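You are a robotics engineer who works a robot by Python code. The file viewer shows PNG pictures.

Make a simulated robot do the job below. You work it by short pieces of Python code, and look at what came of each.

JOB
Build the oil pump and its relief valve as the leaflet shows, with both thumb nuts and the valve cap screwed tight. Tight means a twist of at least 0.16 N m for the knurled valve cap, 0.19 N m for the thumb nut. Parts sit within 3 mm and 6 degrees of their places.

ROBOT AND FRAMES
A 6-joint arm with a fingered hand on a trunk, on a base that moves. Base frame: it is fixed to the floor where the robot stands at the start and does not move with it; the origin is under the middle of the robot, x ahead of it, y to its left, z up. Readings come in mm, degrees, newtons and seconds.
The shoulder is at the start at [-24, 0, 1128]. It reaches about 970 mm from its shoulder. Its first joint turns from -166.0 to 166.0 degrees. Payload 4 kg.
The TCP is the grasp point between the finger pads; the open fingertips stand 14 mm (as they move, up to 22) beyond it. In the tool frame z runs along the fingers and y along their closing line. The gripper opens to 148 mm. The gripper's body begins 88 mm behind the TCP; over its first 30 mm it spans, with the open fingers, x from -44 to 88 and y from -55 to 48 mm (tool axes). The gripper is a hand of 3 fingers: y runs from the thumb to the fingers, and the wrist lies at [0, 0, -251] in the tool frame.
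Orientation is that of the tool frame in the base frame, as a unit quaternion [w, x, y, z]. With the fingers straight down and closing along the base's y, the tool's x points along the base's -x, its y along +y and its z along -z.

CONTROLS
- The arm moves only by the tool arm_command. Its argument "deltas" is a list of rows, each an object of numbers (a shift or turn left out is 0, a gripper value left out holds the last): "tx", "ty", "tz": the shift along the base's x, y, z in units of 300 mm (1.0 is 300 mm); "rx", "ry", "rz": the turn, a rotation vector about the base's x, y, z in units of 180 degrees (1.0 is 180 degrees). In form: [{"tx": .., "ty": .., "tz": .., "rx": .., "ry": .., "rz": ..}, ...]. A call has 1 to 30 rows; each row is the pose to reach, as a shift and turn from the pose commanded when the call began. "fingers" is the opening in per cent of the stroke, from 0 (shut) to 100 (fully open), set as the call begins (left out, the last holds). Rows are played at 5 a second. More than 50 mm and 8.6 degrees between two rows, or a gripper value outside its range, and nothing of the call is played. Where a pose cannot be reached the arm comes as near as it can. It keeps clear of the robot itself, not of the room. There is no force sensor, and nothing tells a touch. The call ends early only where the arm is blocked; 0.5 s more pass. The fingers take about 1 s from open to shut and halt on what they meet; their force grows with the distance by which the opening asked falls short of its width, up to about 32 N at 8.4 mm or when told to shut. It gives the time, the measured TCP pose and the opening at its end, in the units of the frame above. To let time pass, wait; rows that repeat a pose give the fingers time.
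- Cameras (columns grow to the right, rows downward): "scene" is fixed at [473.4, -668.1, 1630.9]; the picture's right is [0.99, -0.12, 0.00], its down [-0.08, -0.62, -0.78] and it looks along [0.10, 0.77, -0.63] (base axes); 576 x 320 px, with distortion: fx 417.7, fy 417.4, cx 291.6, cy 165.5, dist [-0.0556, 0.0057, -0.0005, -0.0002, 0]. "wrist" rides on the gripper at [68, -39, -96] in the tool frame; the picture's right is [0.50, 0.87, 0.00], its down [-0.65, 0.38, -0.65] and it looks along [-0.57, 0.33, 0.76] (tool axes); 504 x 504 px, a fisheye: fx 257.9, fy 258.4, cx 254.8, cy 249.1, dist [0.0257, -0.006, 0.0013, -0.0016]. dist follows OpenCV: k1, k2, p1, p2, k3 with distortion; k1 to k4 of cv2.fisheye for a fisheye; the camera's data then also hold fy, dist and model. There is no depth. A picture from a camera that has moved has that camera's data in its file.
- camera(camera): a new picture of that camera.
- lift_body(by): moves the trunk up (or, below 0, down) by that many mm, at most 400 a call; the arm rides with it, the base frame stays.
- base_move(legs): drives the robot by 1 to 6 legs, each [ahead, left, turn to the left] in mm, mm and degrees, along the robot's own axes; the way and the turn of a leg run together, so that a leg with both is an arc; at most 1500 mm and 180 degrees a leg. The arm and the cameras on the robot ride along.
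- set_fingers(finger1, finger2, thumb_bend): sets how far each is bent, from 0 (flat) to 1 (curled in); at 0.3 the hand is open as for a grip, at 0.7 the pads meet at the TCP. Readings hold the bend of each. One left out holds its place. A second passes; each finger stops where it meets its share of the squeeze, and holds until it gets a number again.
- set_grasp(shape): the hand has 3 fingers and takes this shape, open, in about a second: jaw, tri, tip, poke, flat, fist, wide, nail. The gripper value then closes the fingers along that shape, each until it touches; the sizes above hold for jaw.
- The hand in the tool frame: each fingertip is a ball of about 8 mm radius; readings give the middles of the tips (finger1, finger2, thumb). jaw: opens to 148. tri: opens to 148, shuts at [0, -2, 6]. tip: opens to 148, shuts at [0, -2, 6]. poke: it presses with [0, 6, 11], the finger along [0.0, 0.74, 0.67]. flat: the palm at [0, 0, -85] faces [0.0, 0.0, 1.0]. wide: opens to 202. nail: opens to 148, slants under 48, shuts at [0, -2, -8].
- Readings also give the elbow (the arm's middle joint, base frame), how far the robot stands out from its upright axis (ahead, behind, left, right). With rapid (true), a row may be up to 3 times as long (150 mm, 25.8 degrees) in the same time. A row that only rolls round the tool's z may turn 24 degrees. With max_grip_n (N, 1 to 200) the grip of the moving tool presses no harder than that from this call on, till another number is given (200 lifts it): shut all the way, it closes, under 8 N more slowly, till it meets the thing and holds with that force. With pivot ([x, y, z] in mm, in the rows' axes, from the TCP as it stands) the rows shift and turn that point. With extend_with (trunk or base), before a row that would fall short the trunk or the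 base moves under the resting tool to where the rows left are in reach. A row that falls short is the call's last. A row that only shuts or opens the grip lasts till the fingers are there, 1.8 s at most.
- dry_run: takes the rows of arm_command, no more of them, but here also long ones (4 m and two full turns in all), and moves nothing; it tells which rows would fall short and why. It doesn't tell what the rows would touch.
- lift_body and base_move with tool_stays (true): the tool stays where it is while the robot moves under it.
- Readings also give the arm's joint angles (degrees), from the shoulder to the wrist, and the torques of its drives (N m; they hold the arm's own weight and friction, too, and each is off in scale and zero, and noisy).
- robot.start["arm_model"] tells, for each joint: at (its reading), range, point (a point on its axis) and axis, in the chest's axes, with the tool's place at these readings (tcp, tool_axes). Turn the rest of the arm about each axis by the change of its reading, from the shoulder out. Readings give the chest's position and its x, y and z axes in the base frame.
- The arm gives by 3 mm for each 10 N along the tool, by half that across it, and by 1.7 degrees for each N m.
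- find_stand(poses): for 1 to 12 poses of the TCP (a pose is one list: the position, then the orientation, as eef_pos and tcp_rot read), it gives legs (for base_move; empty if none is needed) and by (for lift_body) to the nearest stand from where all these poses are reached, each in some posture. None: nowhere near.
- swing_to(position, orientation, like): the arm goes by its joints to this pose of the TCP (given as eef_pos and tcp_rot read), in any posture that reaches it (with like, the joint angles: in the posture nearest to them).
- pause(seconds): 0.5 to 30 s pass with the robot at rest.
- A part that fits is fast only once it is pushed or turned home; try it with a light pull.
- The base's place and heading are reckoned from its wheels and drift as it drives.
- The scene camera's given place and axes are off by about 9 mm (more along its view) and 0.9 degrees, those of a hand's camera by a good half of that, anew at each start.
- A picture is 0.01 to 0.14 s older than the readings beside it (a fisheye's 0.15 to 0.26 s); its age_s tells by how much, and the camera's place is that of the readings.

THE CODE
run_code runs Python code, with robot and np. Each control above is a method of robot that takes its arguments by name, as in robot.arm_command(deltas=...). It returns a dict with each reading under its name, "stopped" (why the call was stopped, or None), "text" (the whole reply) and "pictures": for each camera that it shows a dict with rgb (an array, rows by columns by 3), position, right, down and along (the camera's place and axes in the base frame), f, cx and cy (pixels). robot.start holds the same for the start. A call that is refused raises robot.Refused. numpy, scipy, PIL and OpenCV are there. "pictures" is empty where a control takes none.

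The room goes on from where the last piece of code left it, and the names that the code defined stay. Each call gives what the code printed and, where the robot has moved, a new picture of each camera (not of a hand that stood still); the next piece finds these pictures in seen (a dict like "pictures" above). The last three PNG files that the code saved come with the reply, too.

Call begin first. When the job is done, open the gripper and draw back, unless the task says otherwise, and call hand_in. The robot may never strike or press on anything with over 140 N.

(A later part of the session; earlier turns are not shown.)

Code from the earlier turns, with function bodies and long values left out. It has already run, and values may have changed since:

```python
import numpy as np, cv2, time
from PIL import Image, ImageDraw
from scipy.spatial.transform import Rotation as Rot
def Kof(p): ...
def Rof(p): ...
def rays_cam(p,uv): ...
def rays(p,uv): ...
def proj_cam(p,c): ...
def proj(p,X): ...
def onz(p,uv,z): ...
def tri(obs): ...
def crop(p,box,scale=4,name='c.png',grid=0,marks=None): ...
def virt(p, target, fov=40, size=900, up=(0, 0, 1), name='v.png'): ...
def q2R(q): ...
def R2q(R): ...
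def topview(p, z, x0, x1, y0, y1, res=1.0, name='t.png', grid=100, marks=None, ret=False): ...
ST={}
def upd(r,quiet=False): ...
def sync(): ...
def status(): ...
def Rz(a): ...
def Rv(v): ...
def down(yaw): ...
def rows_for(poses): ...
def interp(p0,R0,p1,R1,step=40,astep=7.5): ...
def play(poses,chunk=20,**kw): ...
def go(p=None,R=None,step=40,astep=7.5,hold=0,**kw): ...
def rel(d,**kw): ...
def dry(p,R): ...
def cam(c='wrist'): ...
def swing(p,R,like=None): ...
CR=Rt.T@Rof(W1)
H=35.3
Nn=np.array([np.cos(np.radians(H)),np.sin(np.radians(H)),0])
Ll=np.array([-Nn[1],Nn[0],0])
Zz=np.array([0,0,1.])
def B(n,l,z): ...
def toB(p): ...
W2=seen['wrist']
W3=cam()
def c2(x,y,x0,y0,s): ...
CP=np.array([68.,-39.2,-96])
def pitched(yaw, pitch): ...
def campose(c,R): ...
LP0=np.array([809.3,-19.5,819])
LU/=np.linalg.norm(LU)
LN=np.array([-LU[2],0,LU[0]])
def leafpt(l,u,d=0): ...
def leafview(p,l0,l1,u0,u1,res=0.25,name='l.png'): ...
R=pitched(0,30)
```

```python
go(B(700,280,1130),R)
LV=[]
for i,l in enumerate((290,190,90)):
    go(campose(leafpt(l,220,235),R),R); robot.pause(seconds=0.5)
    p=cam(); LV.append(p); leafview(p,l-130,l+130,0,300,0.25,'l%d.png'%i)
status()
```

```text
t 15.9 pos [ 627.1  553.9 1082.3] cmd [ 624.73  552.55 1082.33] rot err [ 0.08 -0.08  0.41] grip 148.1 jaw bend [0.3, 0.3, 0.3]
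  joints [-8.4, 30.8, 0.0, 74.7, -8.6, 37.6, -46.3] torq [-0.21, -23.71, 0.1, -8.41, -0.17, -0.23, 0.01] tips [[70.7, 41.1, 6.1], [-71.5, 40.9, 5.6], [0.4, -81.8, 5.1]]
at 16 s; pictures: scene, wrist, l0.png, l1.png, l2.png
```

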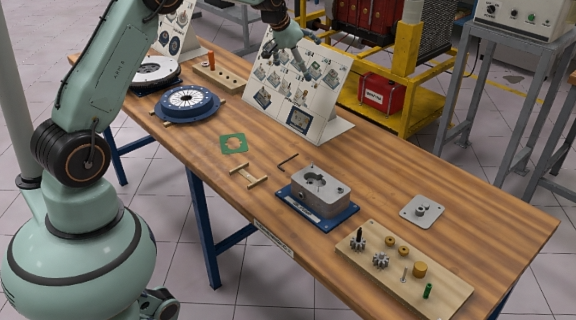

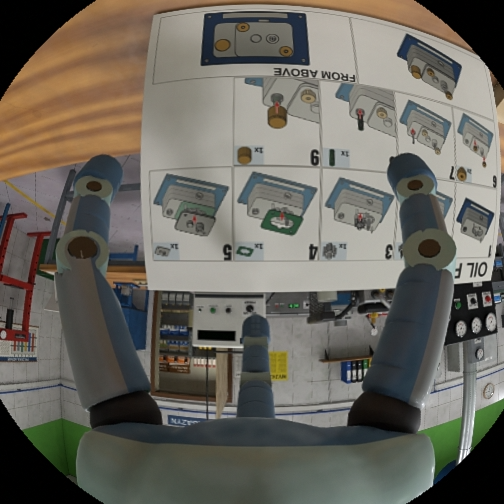

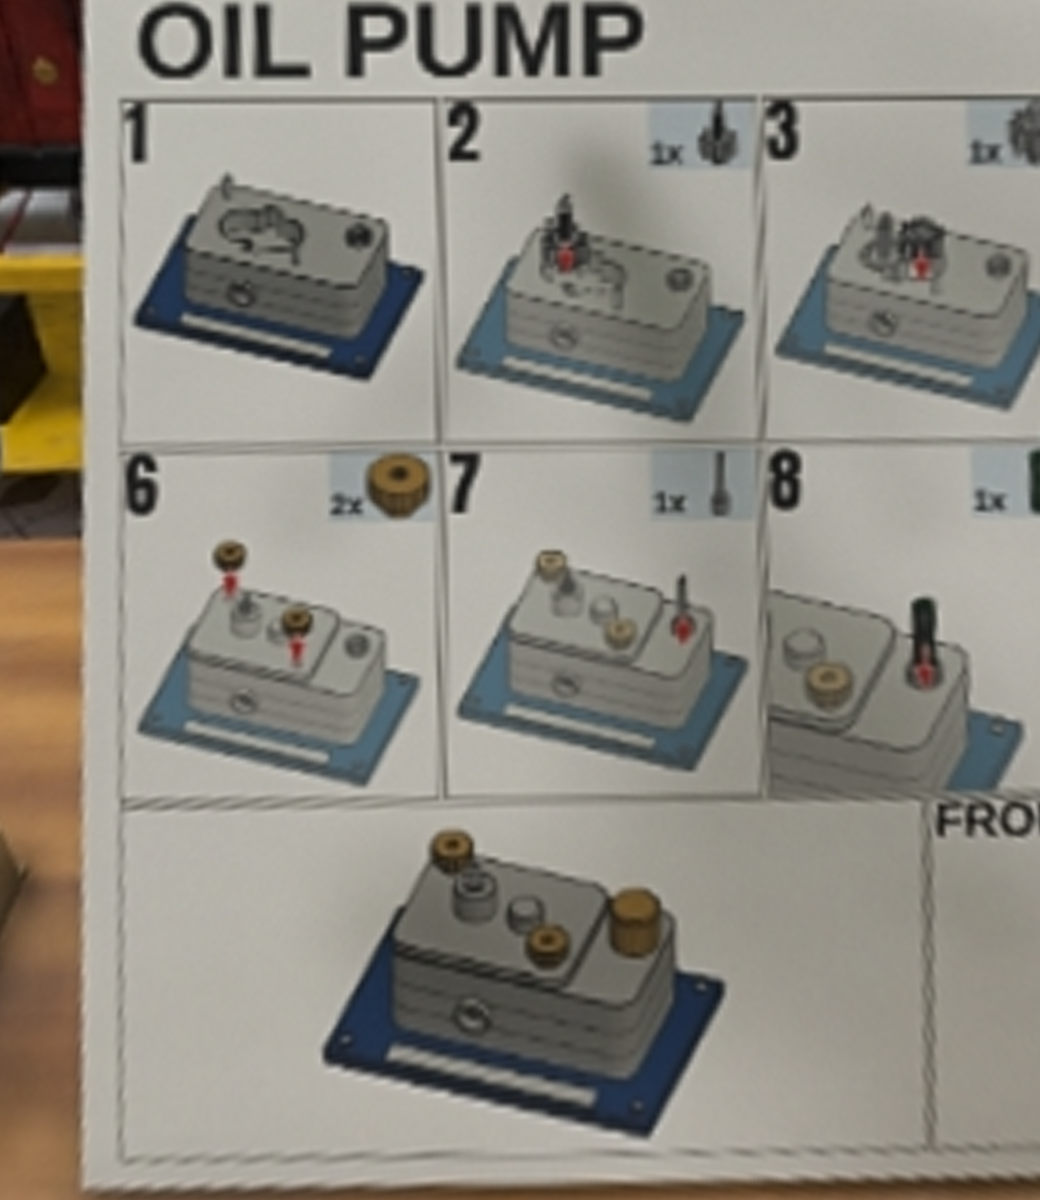

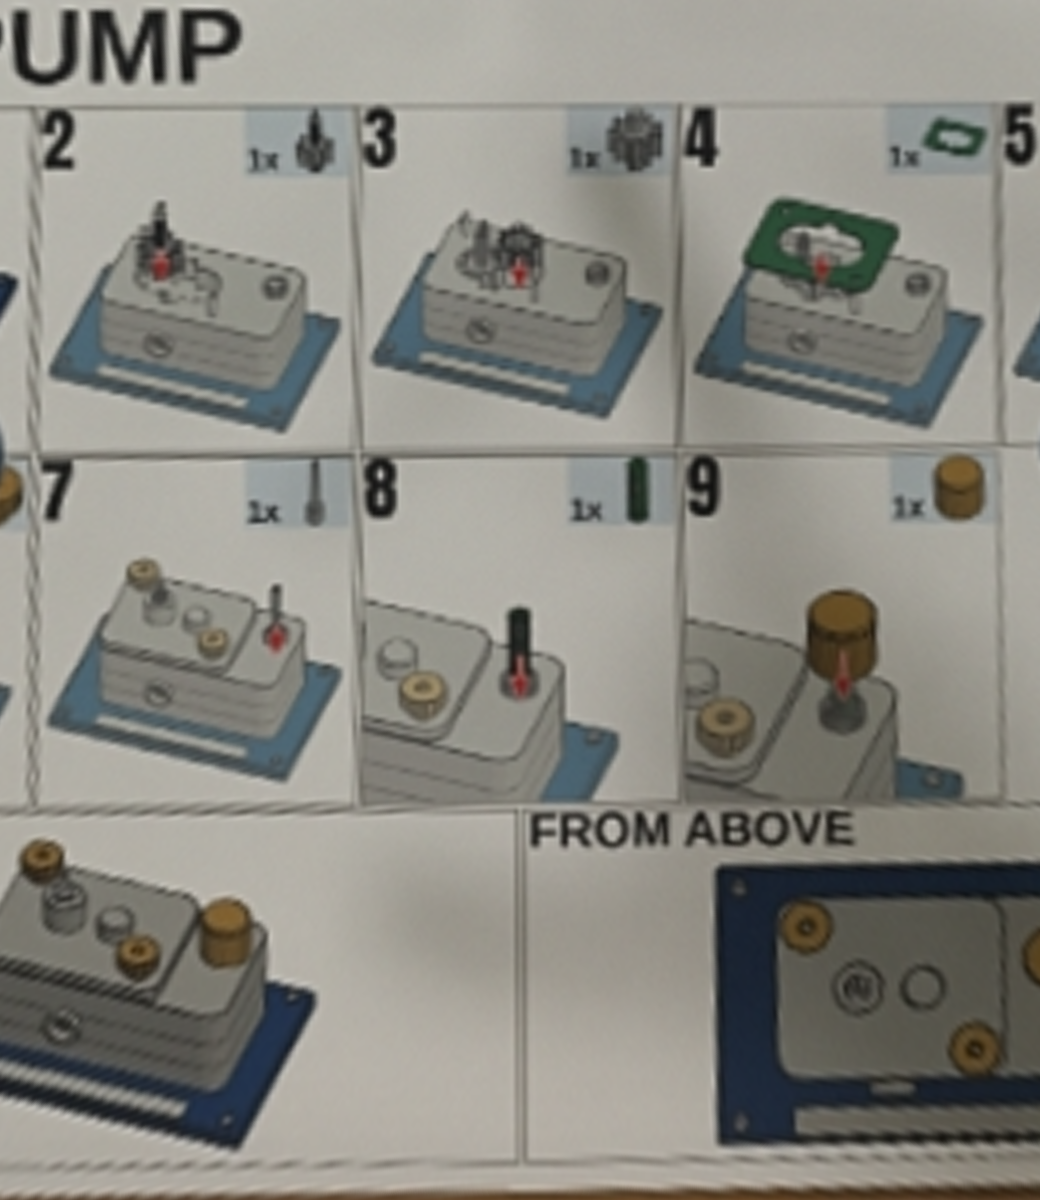

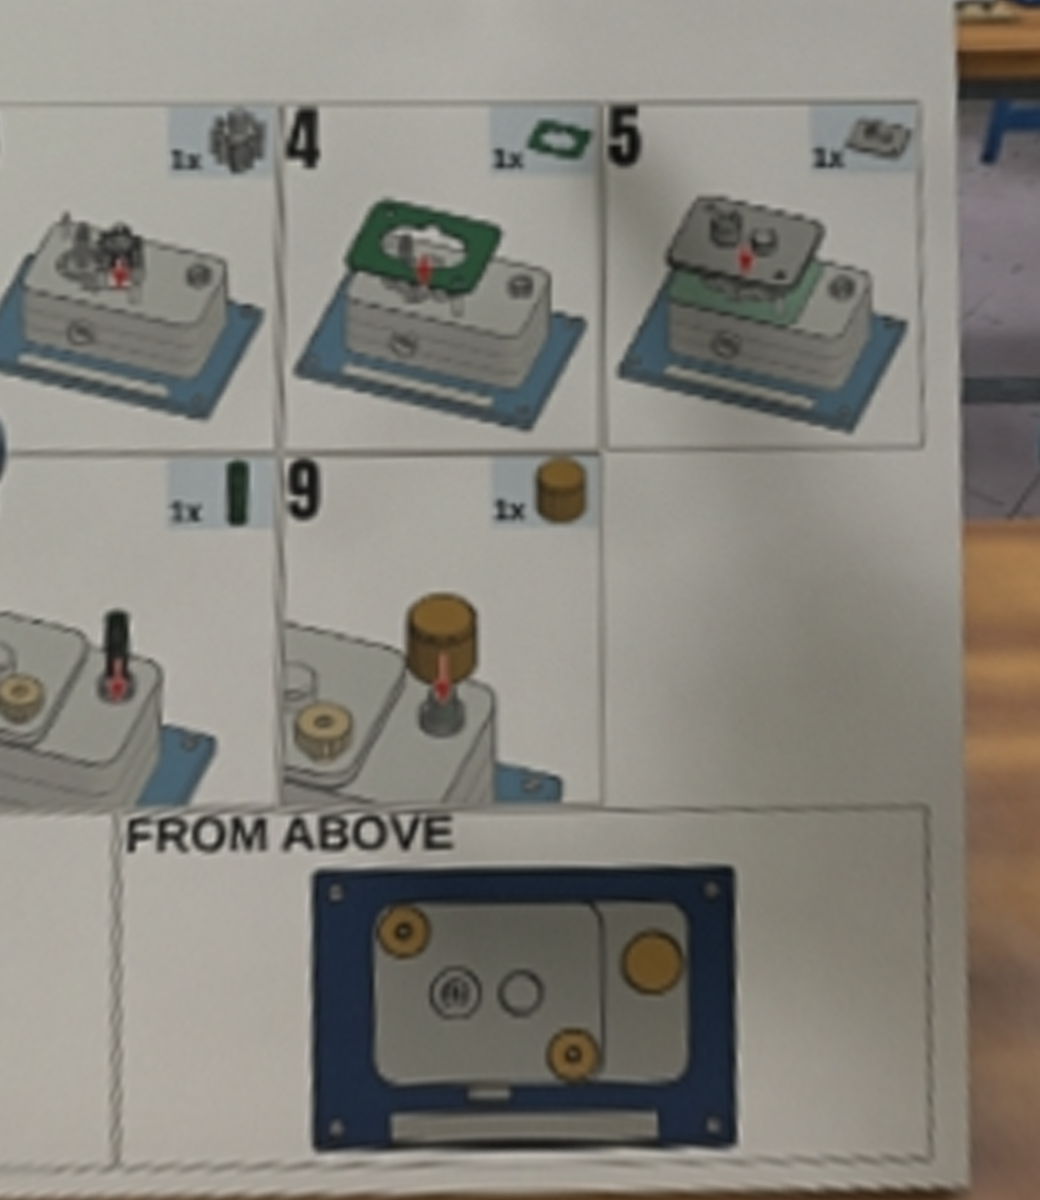

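```python
go(B(700,80,1130),R); go(B(560,-150,1150),down(H-30)); robot.pause(seconds=0.5); W4=cam()
def bview(p,z,n0,n1,l0,l1,res=1.0,name='t.png',grid=50,marks=None,circles=None,gain=1.0):
    ns=n1-(np.arange(int(round((n1-n0)/res))))*res; ls=l1-np.arange(int(round((l1-l0)/res)))*res
    Lg,Ng=np.meshgrid(ls,ns)
    X=Ng[...,None]*Nn+Lg[...,None]*Ll+z*Zz
    uv=proj(p,X.reshape(-1,3)).reshape(Lg.shape+(2,)).astype(np.float32)
    a=cv2.remap(p['rgb'],uv[...,0],uv[...,1],cv2.INTER_CUBIC)
    if gain!=1: a=np.clip(a*float(gain),0,255).astype(np.uint8)
    im=Image.fromarray(a)
    d=ImageDraw.Draw(im)
    if grid:
        for x in np.arange(np.ceil(n0/grid)*grid,n1,grid):
            r=(n1-x)/res; d.line([0,r,12,r],fill=(255,255,0)); d.text((14,r-5),'%d'%x,fill=(255,255,0))
            for y in np.arange(np.ceil(l0/grid)*grid,l1,grid):
                c=(l1-y)/res; d.line([c-2,r,c+2,r],fill=(0,255,255)); d.line([c,r-2,c,r+2],fill=(0,255,255))
        for y in np.arange(np.ceil(l0/grid)*grid,l1,grid):
            c=(l1-y)/res; d.line([c,0,c,12],fill=(255,255,0)); d.text((c+2,12),'%d'%y,fill=(255,255,0))
    if marks is not None:
        for m in marks:
            c=(l1-m[1])/res; r=(n1-m[0])/res; d.ellipse([c-2,r-2,c+2,r+2],fill=(255,0,0))
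    if circles is not None:
        for m in circles:
            c=(l1-m[1])/res; r=(n1-m[0])/res; q=m[2]/res; d.ellipse([c-q,r-q,c+q,r+q],outline=(255,0,0))
    if name: im.save(name)
    return im
bview(W4,816,380,1000,-750,350,0.75)
```

```text
at 20 s; pictures: scene, wrist, t.png
```

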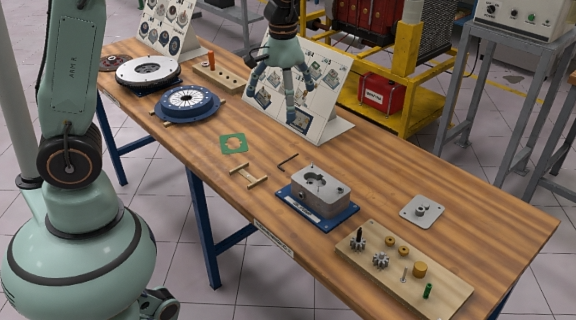

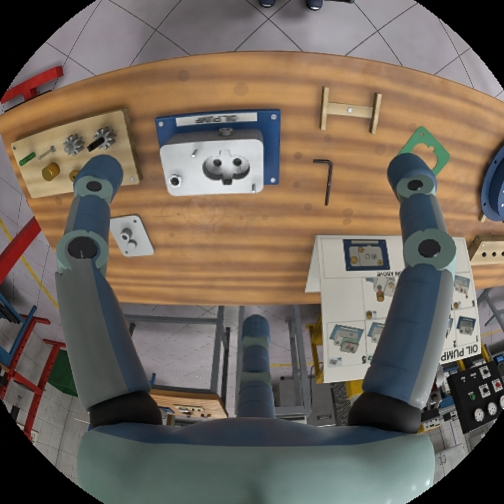

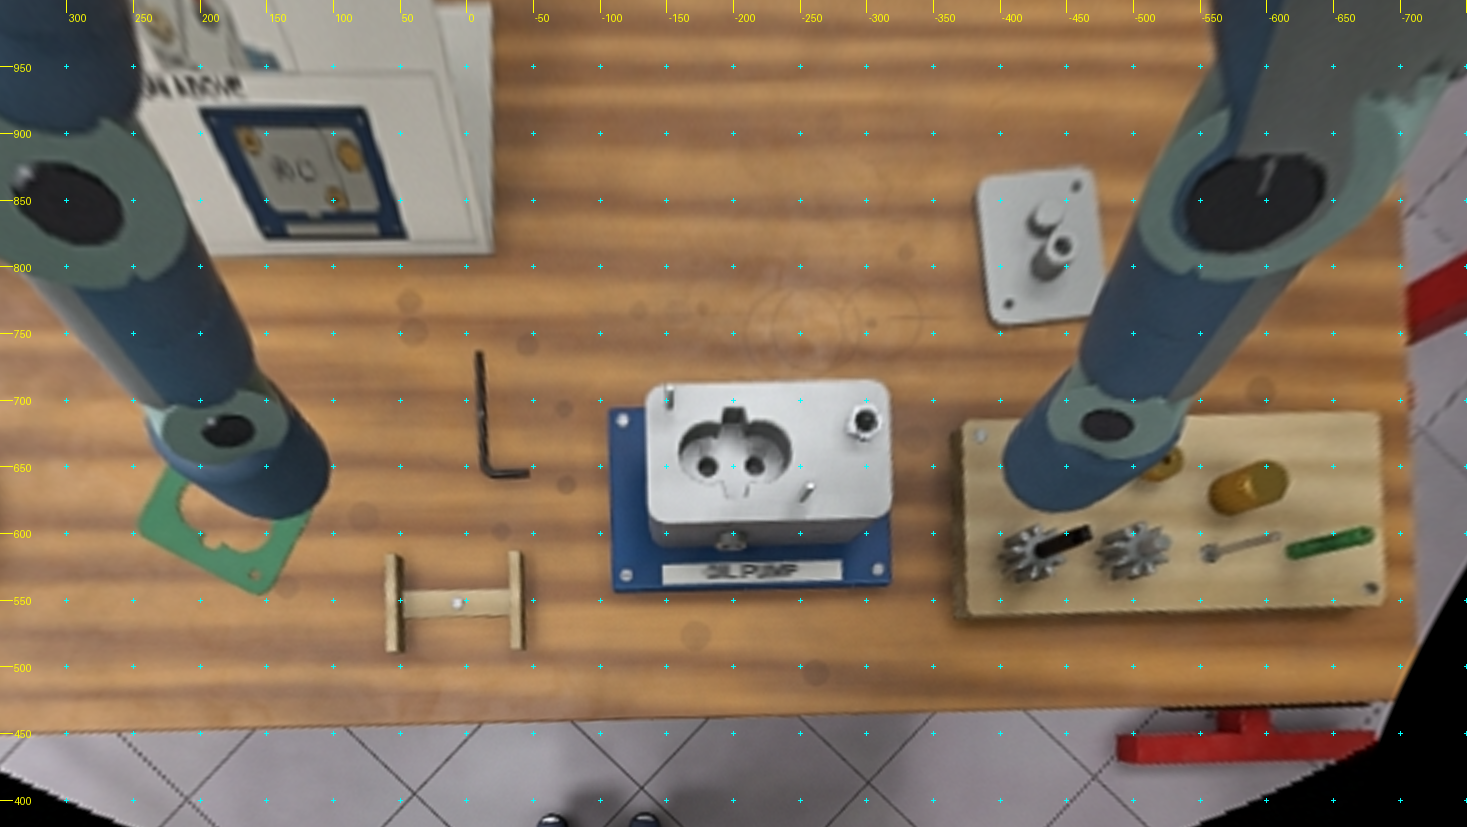

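```python
def pq(p,R): return [float(x) for x in p]+[float(x) for x in R2q(R)]
r=upd(robot.base_move(legs=[[15,-215,0]])); sync(); print(r['text']); print(toB(ST['p']))
for nm,p in dict(cover=B(815,-430,840),coverhi=B(815,-430,950),gasket=B(617,180,820),spring=B(590,-600,860)).items():
    print(nm,dry(p,down(H)))
```

```text
time: 22.4
eef_pos: [681.1, 32.8, 1149.0]
tcp_rot: [-0.002, -0.045, 0.999, 0.0]
grip_width: 148.1
shape: jaw
bend: [0.3, 0.3, 0.3]
fingertips: [[70.7, 41.1, 6.1], [-71.5, 40.9, 5.6], [0.4, -81.8, 5.1]]
joint angles: [21.0, 7.5, 0.0, 95.2, 2.9, 70.5, -81.4]
joint torques: [0.86, -15.93, 0.09, -7.64, -0.12, 0.18, 0.02]
elbow: [354.1, -52.3, 1482.3]
trunk travel left (down, up): [-277.0, 40.0]
robot x, y, heading: [250.9, -88.0, 35.6]
stands out: [509.0, 276.0, 341.0, 260.0]
chest position: [208.1, -116.3, 1131.3]
chest axes: [[0.8057, 0.578, -0.1295], [-0.5829, 0.8125, -0.0005], [0.105, 0.0759, 0.9916]]
[ 574.83 -366.81 1149.  ]
cover every row is in reach
fingertips at the last pose, as now bent (base frame): [[833.0, 112.0, 834.0], [949.0, 194.0, 834.0], [962.0, 52.0, 834.0]]
coverhi every row is in reach
fingertips at the last pose, as now bent (base frame): [[833.0, 112.0, 944.0], [949.0, 194.0, 944.0], [962.0, 52.0, 944.0]]
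gasket every row is in reach
fingertips at the last pose, as now bent (base frame): [[319.0, 495.0, 814.0], [435.0, 577.0, 814.0], [448.0, 436.0, 814.0]]
spring every row is in reach
fingertips at the last pose, as now bent (base frame): [[747.0, -157.0, 854.0], [863.0, -75.0, 854.0], [877.0, -216.0, 854.0]]
at 22 s; pictures: scene, wrist
```

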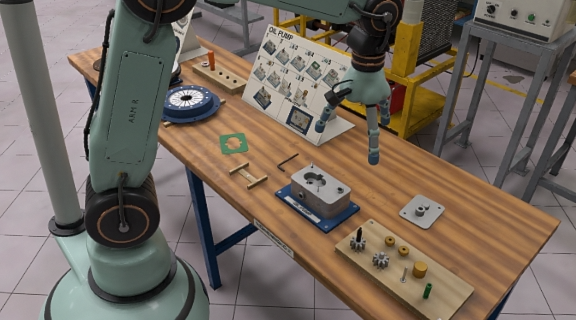

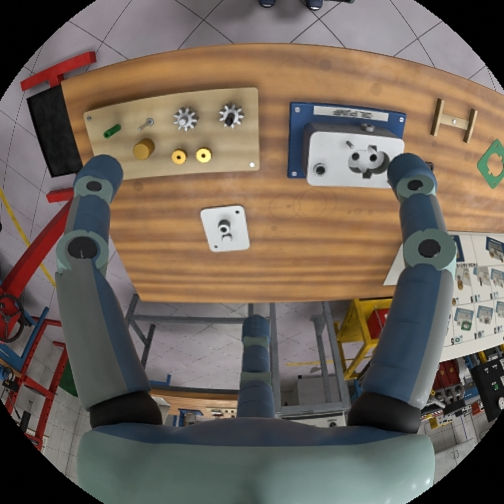

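```python
import pickle
VW=[]
def snap(tag=''):
    r=robot.pause(seconds=0.5); upd(r)
    p=dict(cam()); p['eef']=ST['p'].copy(); p['Rt']=ST['R'].copy(); p['cp']=ST['cp'].copy(); p['cR']=ST['cR'].copy(); p['tag']=tag; p['rd']={k:v for k,v in r.items() if k not in('text','pictures')}
    VW.append(p); return p
def look(yaw): return down(H-30+yaw)   # camera looks along bench direction yaw (0 = +n, 90 = +l)
PC=np.array([635,-215.])
def viewpose(c,yaw,z,back=20):
    d=np.array([np.cos(np.radians(yaw)),np.sin(np.radians(yaw))]); q=np.array(c)-back*d
    return B(q[0],q[1],z),look(yaw)
for yaw,z in [(0,1000),(45,1000),(90,1000),(0,1060),(-45,1000),(-90,1000),(-135,1000),(-180,1000),(-180,1060)]:
    p,R=viewpose(PC,yaw,z,0)
    go(p,R); v=snap('cal'); print(yaw,ST['r']['joint angles'],ST['p']-ST['cp'], v['Rt'].T@(v['position']-v['eef']), v['cR'].T@(v['position']-v['cp']))
Image.fromarray(np.vstack([np.hstack([VW[i*3+j]['rgb'] for j in range(3)]) for i in range(3)])).save('m.png')
```

```text
0 [0.5, 20.9, 0.0, 100.9, 0.2, 50.9, -60.1] [ 0.91 -2.17 -0.7 ] [ 67.51 -39.57 -95.67] [ 66.63 -41.79 -95.1 ]
45 [0.4, 21.0, 0.0, 100.7, 0.1, 51.1, -104.8] [ 1.11 -1.47 -0.4 ] [ 67.99 -40.34 -97.15] [ 68.42 -42.   -96.8 ]
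90 [0.4, 20.8, 0.0, 100.9, 0.1, 50.7, -150.3] [ 1.51 -1.27 -0.3 ] [ 68.4  -40.16 -96.33] [ 69.72 -41.75 -96.  ]
0 [0.5, 16.2, 0.0, 97.2, 0.1, 58.9, -60.1] [ 0.71 -2.47  0.  ] [ 66.33 -40.64 -97.25] [ 66.18 -43.44 -96.9 ]
-45 [0.3, 20.9, 0.0, 100.6, -0.1, 51.1, -15.2] [ 1.71 -1.67  0.5 ] [ 66.62 -39.07 -96.42] [ 64.25 -39.53 -96.8 ]
-90 [0.3, 21.0, 0.0, 100.7, -0.1, 51.1, 30.1] [ 1.41 -1.17 -0.4 ] [ 67.6  -38.86 -96.22] [ 66.44 -37.11 -95.9 ]
-135 [0.3, 20.8, 0.0, 100.8, -0.2, 51.0, 75.2] [ 0.81 -1.87 -0.8 ] [ 68.67 -37.1  -97.72] [ 68.01 -35.39 -96.7 ]
-180 [0.4, 21.0, 0.0, 100.7, 0.1, 51.1, 119.7] [ 1.21 -2.47 -0.2 ] [ 68.35 -39.83 -96.62] [ 69.39 -37.68 -96.2 ]
-180 [0.4, 16.7, 0.0, 96.4, 0.1, 59.7, 119.7] [ 1.31 -0.47  0.4 ] [ 69.69 -38.09 -95.72] [ 71.02 -37.93 -95.9 ]
at 41 s; pictures: scene, wrist, m.png
```

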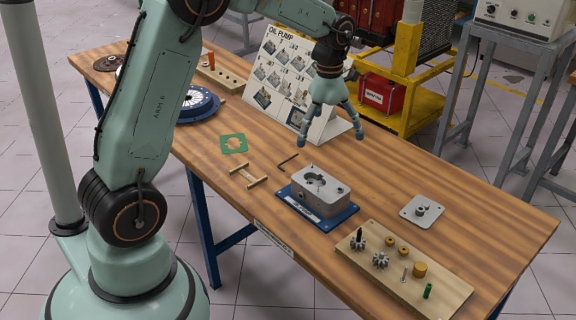

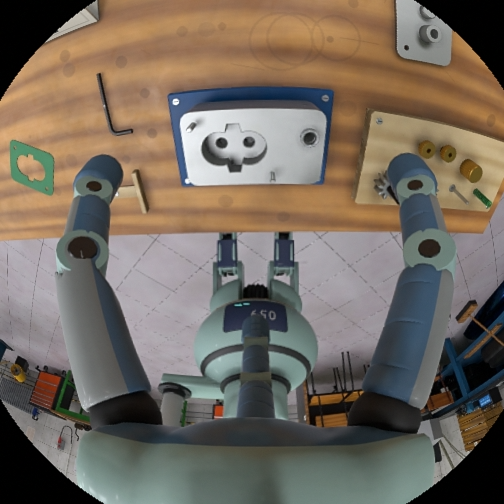

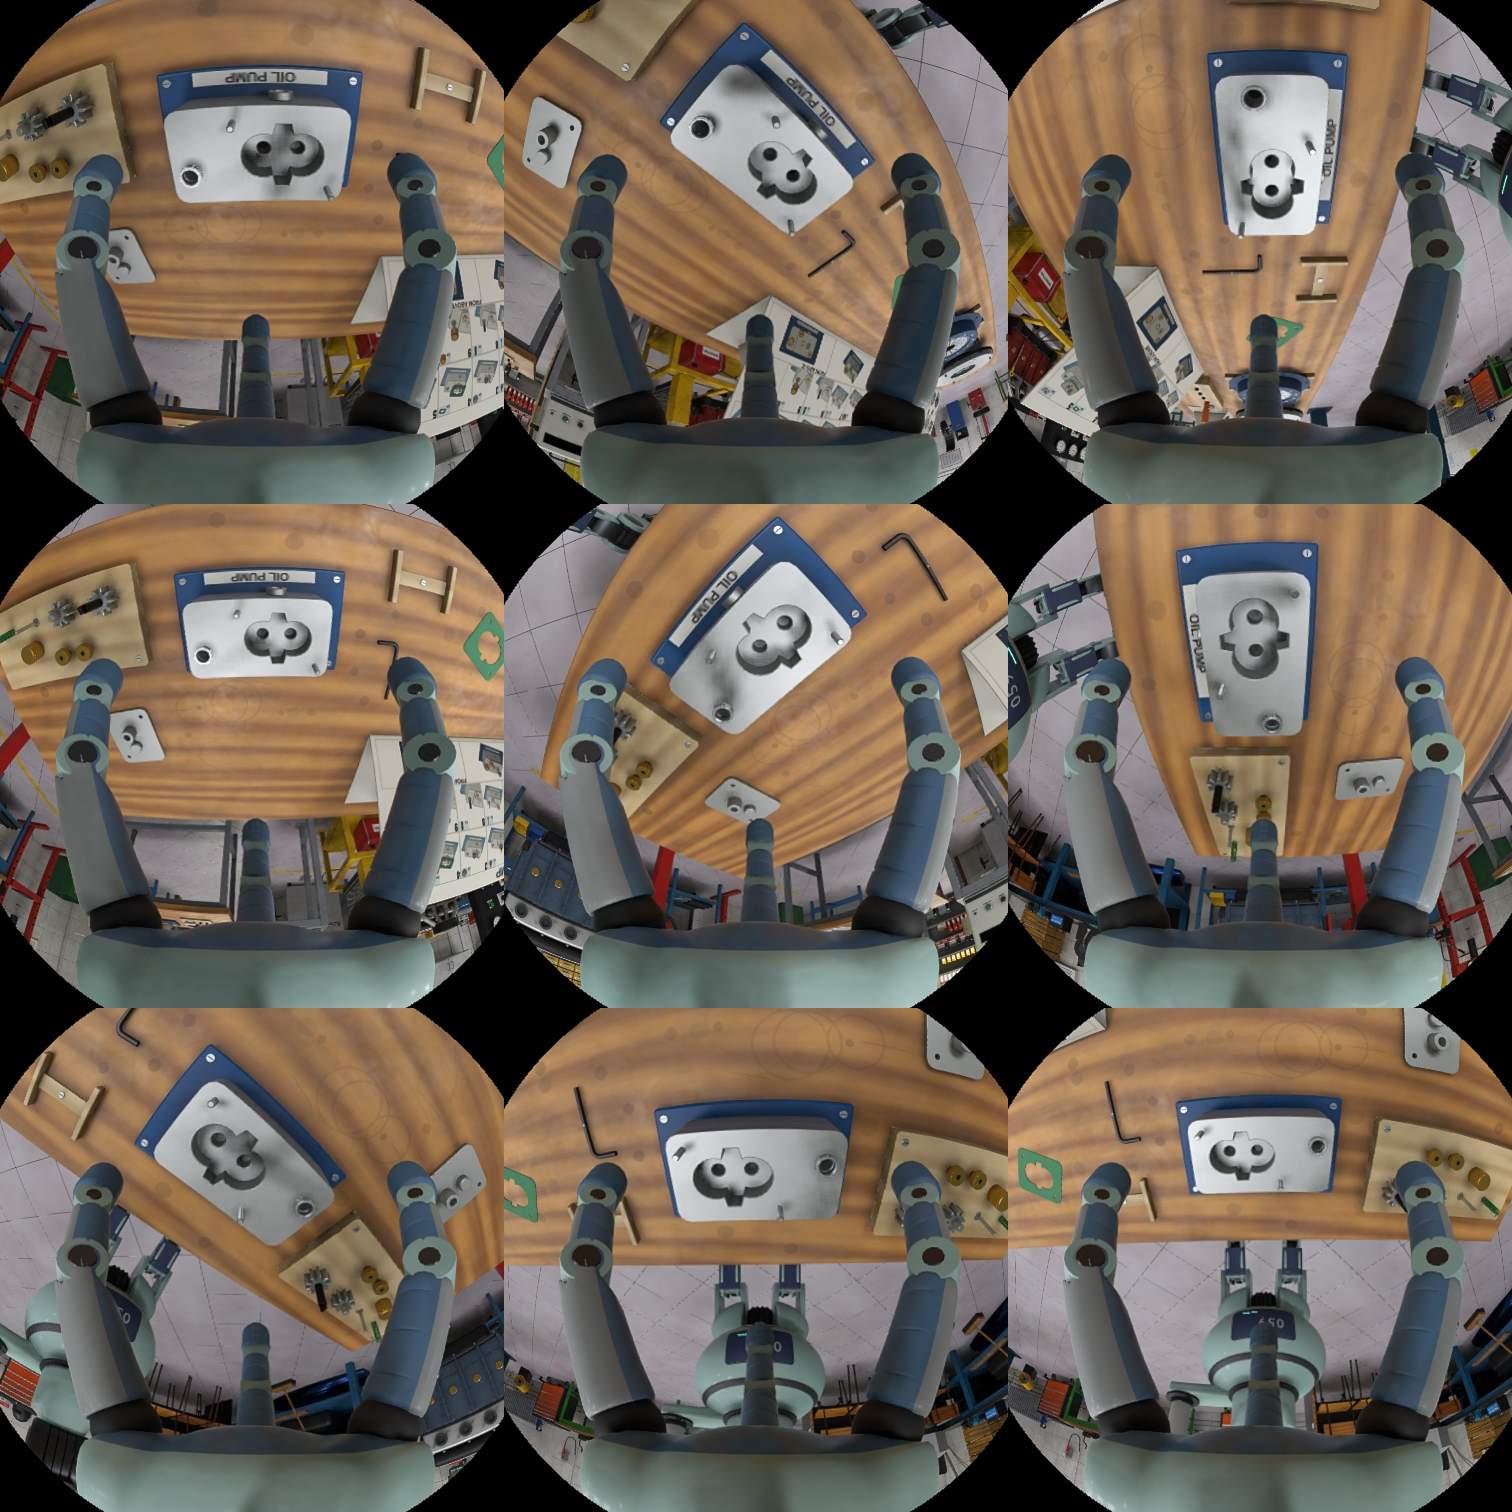

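```python
ims=[np.array(bview(v,828,500,800,-420,20,0.85,name=None)) for v in VW]
Image.fromarray(np.vstack([np.hstack(ims[i*3:i*3+3]) for i in range(3)])).save('m.png')
for v in VW: print(np.degrees(Rot.from_matrix(v['Rt']@v['cR'].T).as_rotvec()), np.degrees(Rot.from_matrix(Rof(v)@(v['cR']@CR).T).as_rotvec()), v['rd']['chest position'], v['rd']['chest axes'][2])
```

```text
[-0.01  0.11 -0.03] [-0.06  0.04 -0.13] [208.9, -118.1, 1131.6] [0.1054, 0.0756, 0.9915]
[ 0.01  0.26 -0.4 ] [-0.07  0.24 -0.39] [208.9, -118.0, 1131.6] [0.1055, 0.0757, 0.9915]
[ 0.08 -0.08  0.29] [0.23 0.02 0.11] [208.9, -118.0, 1131.6] [0.1055, 0.0756, 0.9915]
[ 0.13 -0.22  0.09] [ 0.08 -0.28 -0.15] [208.9, -118.0, 1131.6] [0.1055, 0.0757, 0.9915]
[-0.15 -0.07  0.33] [-0.15 -0.04  0.12] [209.0, -118.0, 1131.6] [0.1055, 0.0757, 0.9915]
[-0.09  0.24 -0.03] [-0.3   0.17 -0.15] [208.9, -118.0, 1131.6] [0.1054, 0.0757, 0.9915]
[-0.15  0.06  0.01] [-0.36  0.11 -0.09] [208.9, -118.0, 1131.6] [0.1054, 0.0757, 0.9915]
[-0.12  0.11  0.2 ] [-0.13  0.19  0.06] [208.9, -118.1, 1131.6] [0.1054, 0.0756, 0.9915]
[-0.12  0.11  0.2 ] [-0.14  0.22  0.13] [209.0, -118.0, 1131.6] [0.1055, 0.0757, 0.9915]
at 41 s; pictures: m.png
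```

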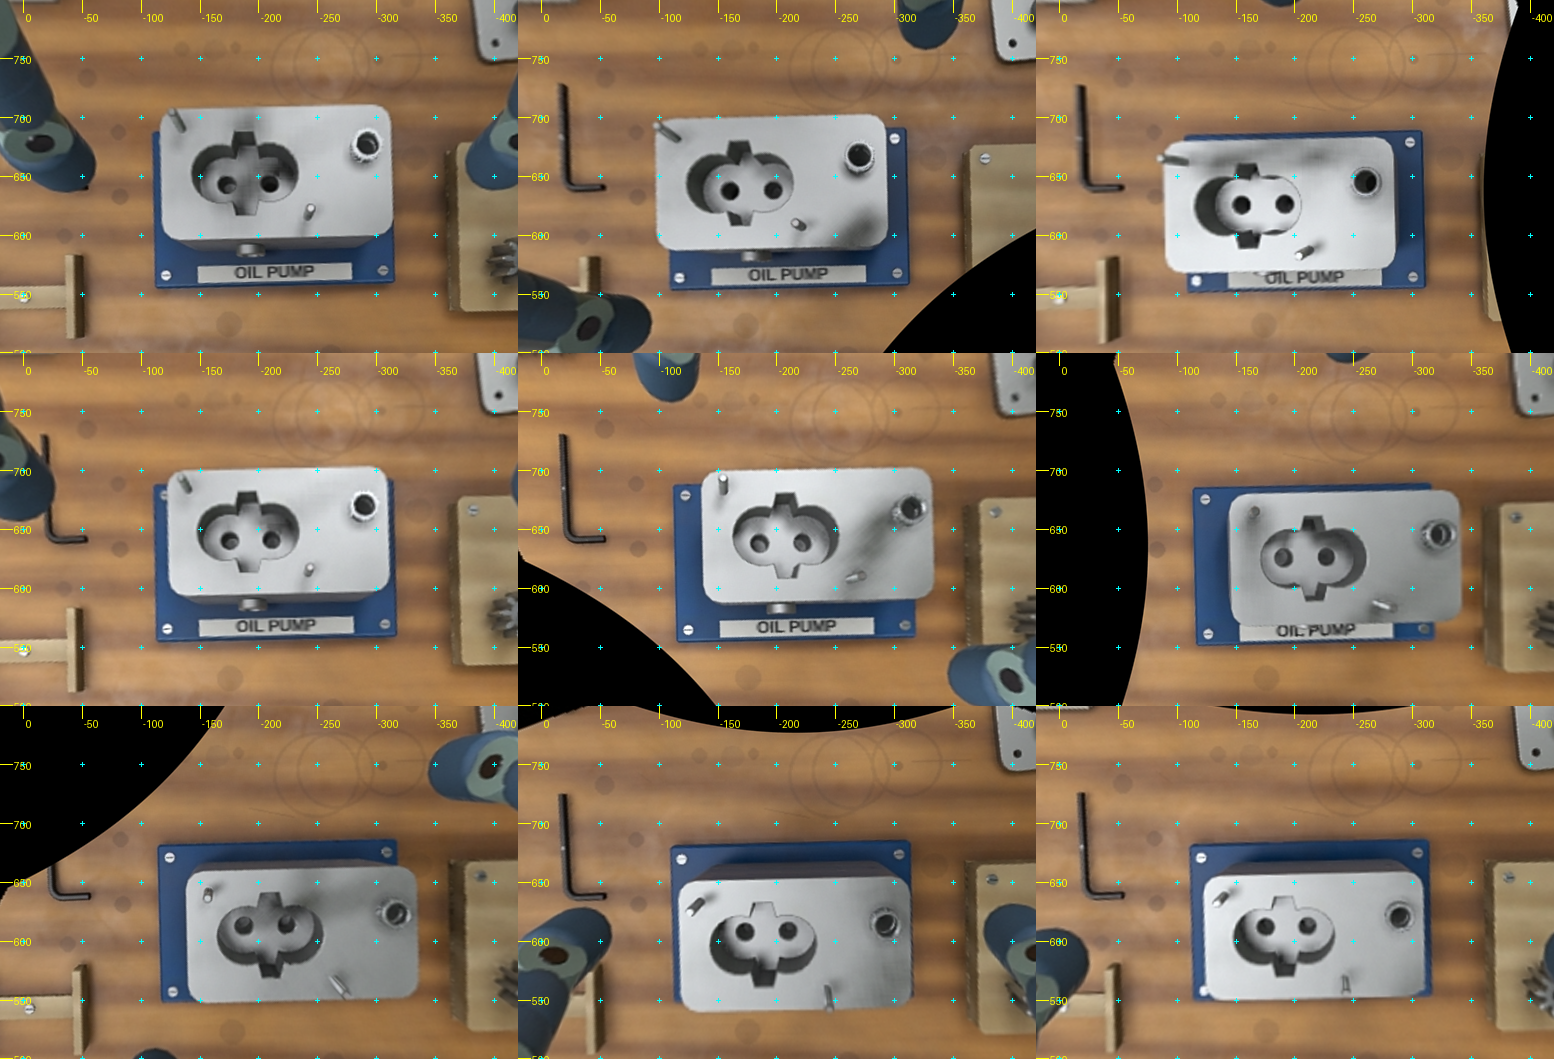

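```python
src3=r'''
from scipy.optimize import least_squares
def patch(p,c,half,res=0.25):
    k=int(round(half/res)); g=np.arange(-k,k+1)*res
    Lg,Ng=np.meshgrid(c[1]-g,c[0]-g)
    X=Ng[...,None]*Nn+Lg[...,None]*Ll+c[2]*Zz
    uv=proj(p,X.reshape(-1,3)).reshape(Lg.shape+(2,)).astype(np.float32)
    return cv2.remap(p['rgb'].astype(np.float32),uv[...,0],uv[...,1],cv2.INTER_CUBIC),uv
def subpix(m):
    j,i=np.unravel_index(np.argmax(m),m.shape)
    if not(0<j<m.shape[0]-1 and 0<i<m.shape[1]-1): return j,i,-1
    dj=(m[j-1,i]-m[j+1,i])/(2*(m[j-1,i]-2*m[j,i]+m[j+1,i])-1e-12); di=(m[j,i-1]-m[j,i+1])/(2*(m[j,i-1]-2*m[j,i]+m[j,i+1])-1e-12)
    return j+dj,i+di,m[j,i]
def finddisc(p,c,r,w,search=7,margin=3,res=0.25):
    a,uv=patch(p,c,r+margin+search,res); g=(a@np.array(w,np.float32)).astype(np.float32)
    k=int(round((r+margin)/res)); y,x=np.mgrid[-k:k+1,-k:k+1]*res
    t=cv2.GaussianBlur((np.hypot(x,y)<r).astype(np.float32),(0,0),0.6/res)
    m=cv2.matchTemplate(g,t,cv2.TM_CCOEFF_NORMED); j,i,s=subpix(m)
    h=(m.shape[0]-1)/2
    q=np.array([c[0]-(j-h)*res,c[1]-(i-h)*res,c[2]])
    return q,proj(p,B(*q))[0],s
def inview(uv): return np.hypot(uv[0]-255,uv[1]-249)<285 and 5<uv[0]<498 and 5<uv[1]<410
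'''
open('h3.py','w').write(src3); exec(src3)
FE={'b1':([567,-122,829],4.3,[1,0,0]),'b2':([570,-305,829],4.3,[1,0,0]),'b3':([676,-121,829],4.3,[1,0,0]),'b4':([679,-304,829],4.3,[1,0,0]),
'hs':([547,0,823],4.3,[-1,0,1]),'ts':([660,-378,840],4.3,[-1,0,1]),'ch':([762,-402,820],3.3,[-1,-1,-1]),
'k1':([686,-82,816],7,[-1,0,0]),'k2':([630,-83,816],7,[-1,0,0]),'k3':([735,-54,816],9,[-1,0,0]),'k4':([522,-176,816],12,[-1,0,0]),'k5':([751,-305,816],3,[-1,0,0]),'k6':([760,-130,816],6,[-1,0,0]),
'o1':([627,-178,858],6.5,[-1,-1,-1]),'o2':([627,-211,858],6.5,[-1,-1,-1])}
for k,(c,r,w) in FE.items():
    s=k+': '
    for v in VW:
        q,uv,sc=finddisc(v,c,r,w); s+=' (%.1f %.1f|%.2f)'%(q[0],q[1],sc) if inview(uv) and sc>0.55 else ' -'
    print(s)
```

```text
b1:  (566.3 -121.0|0.97) (564.3 -117.4|0.98) (561.5 -116.6|0.94) (565.8 -122.2|0.95) (565.0 -124.5|0.96) (561.8 -126.0|0.97) - - -
b2:  (570.5 -305.0|0.97) (568.3 -302.0|0.97) (565.3 -300.1|0.96) (570.0 -306.7|0.98) (569.1 -308.0|0.97) - - - -
b3:  - - - - (679.0 -122.0|0.96) (675.9 -123.5|0.96) (671.6 -124.0|0.96) (670.2 -119.0|0.99) (671.4 -120.2|0.98)
b4:  - (682.3 -299.9|0.97) (679.3 -297.5|0.97) - - - (676.3 -307.7|0.96) (674.5 -303.2|0.97) (675.8 -303.8|0.97)
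hs:  (547.4 3.7|0.96) - (544.7 5.7|0.91) (546.9 3.1|0.95) - - (540.3 -1.8|0.95) - -
ts:  - (661.8 -372.0|0.97) - (662.9 -375.9|0.96) (661.5 -375.7|0.95) (659.8 -376.5|0.95) (657.4 -378.3|0.95) (655.8 -375.3|0.97) (656.9 -375.7|0.96)
ch:  - - - - - - - - -
k1:  - - - - - (691.8 -79.5|0.79) (686.8 -78.5|0.90) - -
k2:  - - - - - - (630.9 -80.7|0.64) (630.4 -76.2|0.65) (631.1 -77.5|0.65)
k3:  - - - - - - - - (737.5 -47.5|0.69)
k4:  - - - - - - - - -
k5:  - (756.9 -302.6|0.78) (754.7 -301.0|0.77) - (756.8 -308.4|0.81) (754.6 -309.8|0.80) (751.8 -311.1|0.78) (750.5 -306.6|0.77) (750.8 -307.1|0.77)
k6:  - (761.9 -128.9|0.58) (759.1 -126.7|0.58) (762.0 -132.3|0.61) (762.9 -133.2|0.58) (760.1 -134.0|0.58) - (754.7 -129.8|0.57) (755.8 -131.7|0.60)
o1:  (633.6 -177.1|0.89) (631.5 -172.6|0.97) - (633.2 -178.5|0.92) (632.2 -182.2|0.88) (627.3 -184.4|0.89) (622.2 -184.2|0.89) (620.2 -177.5|0.95) (622.0 -178.7|0.95)
o2:  - (632.1 -205.2|0.95) - (633.7 -211.0|0.82) (632.7 -214.9|0.86) (627.8 -216.6|0.86) (622.6 -216.1|0.78) (620.9 -210.1|0.97) (622.6 -211.0|0.96)
at 41 s; pictures: none, as the robot has not moved
```

```python
off=np.mean([v['eef']-v['cp'] for v in VW],0); print(off)
# the tracked command was synced from a noisy reading: correct it
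ST['cp']=ST['cp']+off
for v in VW: v['cp']=v['cp']+off
for yaw,pit,c,z in [(-180,25,(680,-215),990),(-90,25,(635,-170),990),(-90,-22,(635,-290),1010),(0,-22,(690,-215),1010),(0,25,(600,-215),990),(90,25,(635,-260),990),(90,-20,(635,-160),1010)]:
    R=pitched(yaw,pit); p=B(c[0],c[1],z)
    t=dry(p,R)
    if not t.startswith('every'): print(yaw,pit,t); continue
    go(p,R); v=snap('cal'); print(yaw,pit,ST['r']['joint angles'],ST['p']-ST['cp'],np.degrees(Rot.from_matrix(v['Rt']@v['cR'].T).as_rotvec()))
L=[v['rgb'] for v in VW[9:]]; L+=[L[0]*0]*(9-len(L))
Image.fromarray(np.vstack([np.hstack(L[i*3:i*3+3]) for i in range(3)])).save('m.png')
```

```text
[ 1.19 -1.67 -0.21]
-180 25 [0.2, 45.8, 0.0, 60.5, 0.1, 91.2, 119.9] [0.19 1.13 0.1 ] [ 0.15 -0.09  0.32]
-90 25 [-17.1, 26.8, 0.0, 97.3, -30.2, 60.5, 65.3] [-1.08  1.6  -1.1 ] [-0.03 -0.05  0.1 ]
-90 -22 [19.3, 25.3, 0.0, 95.3, 26.4, 62.6, -3.5] [-1.43  1.34  0.9 ] [0.09 0.02 0.15]
0 -22 [0.3, 43.9, 0.0, 59.8, 0.2, 90.8, -60.3] [ 1.13  0.05 -0.3 ] [0.16 0.21 0.38]
0 25 [0.0, 7.7, 0.0, 130.2, 0.4, 9.7, -60.3] [-1.02  0.16 -0.4 ] [0.01 0.01 0.11]
90 25 would fall short: row 1 (row 1: joint 6 at its end (1 is at the shoulder); short by 12.0 mm and 18.0 degrees; another posture of the arm reaches the last pose; with extend_with the robot looks for a place from which the rows are in reach)
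fingertips at the last pose, as now bent (base frame): [[630.0, 86.0, 967.0], [624.0, 218.0, 1020.0], [746.0, 169.0, 968.0]]
90 -20 [-16.1, 24.2, 0.0, 96.6, -24.5, 60.6, -119.9] [-0.    1.24 -0.2 ] [-0.04  0.28  0.01]
at 58 s; pictures: scene, wrist, m.png
```

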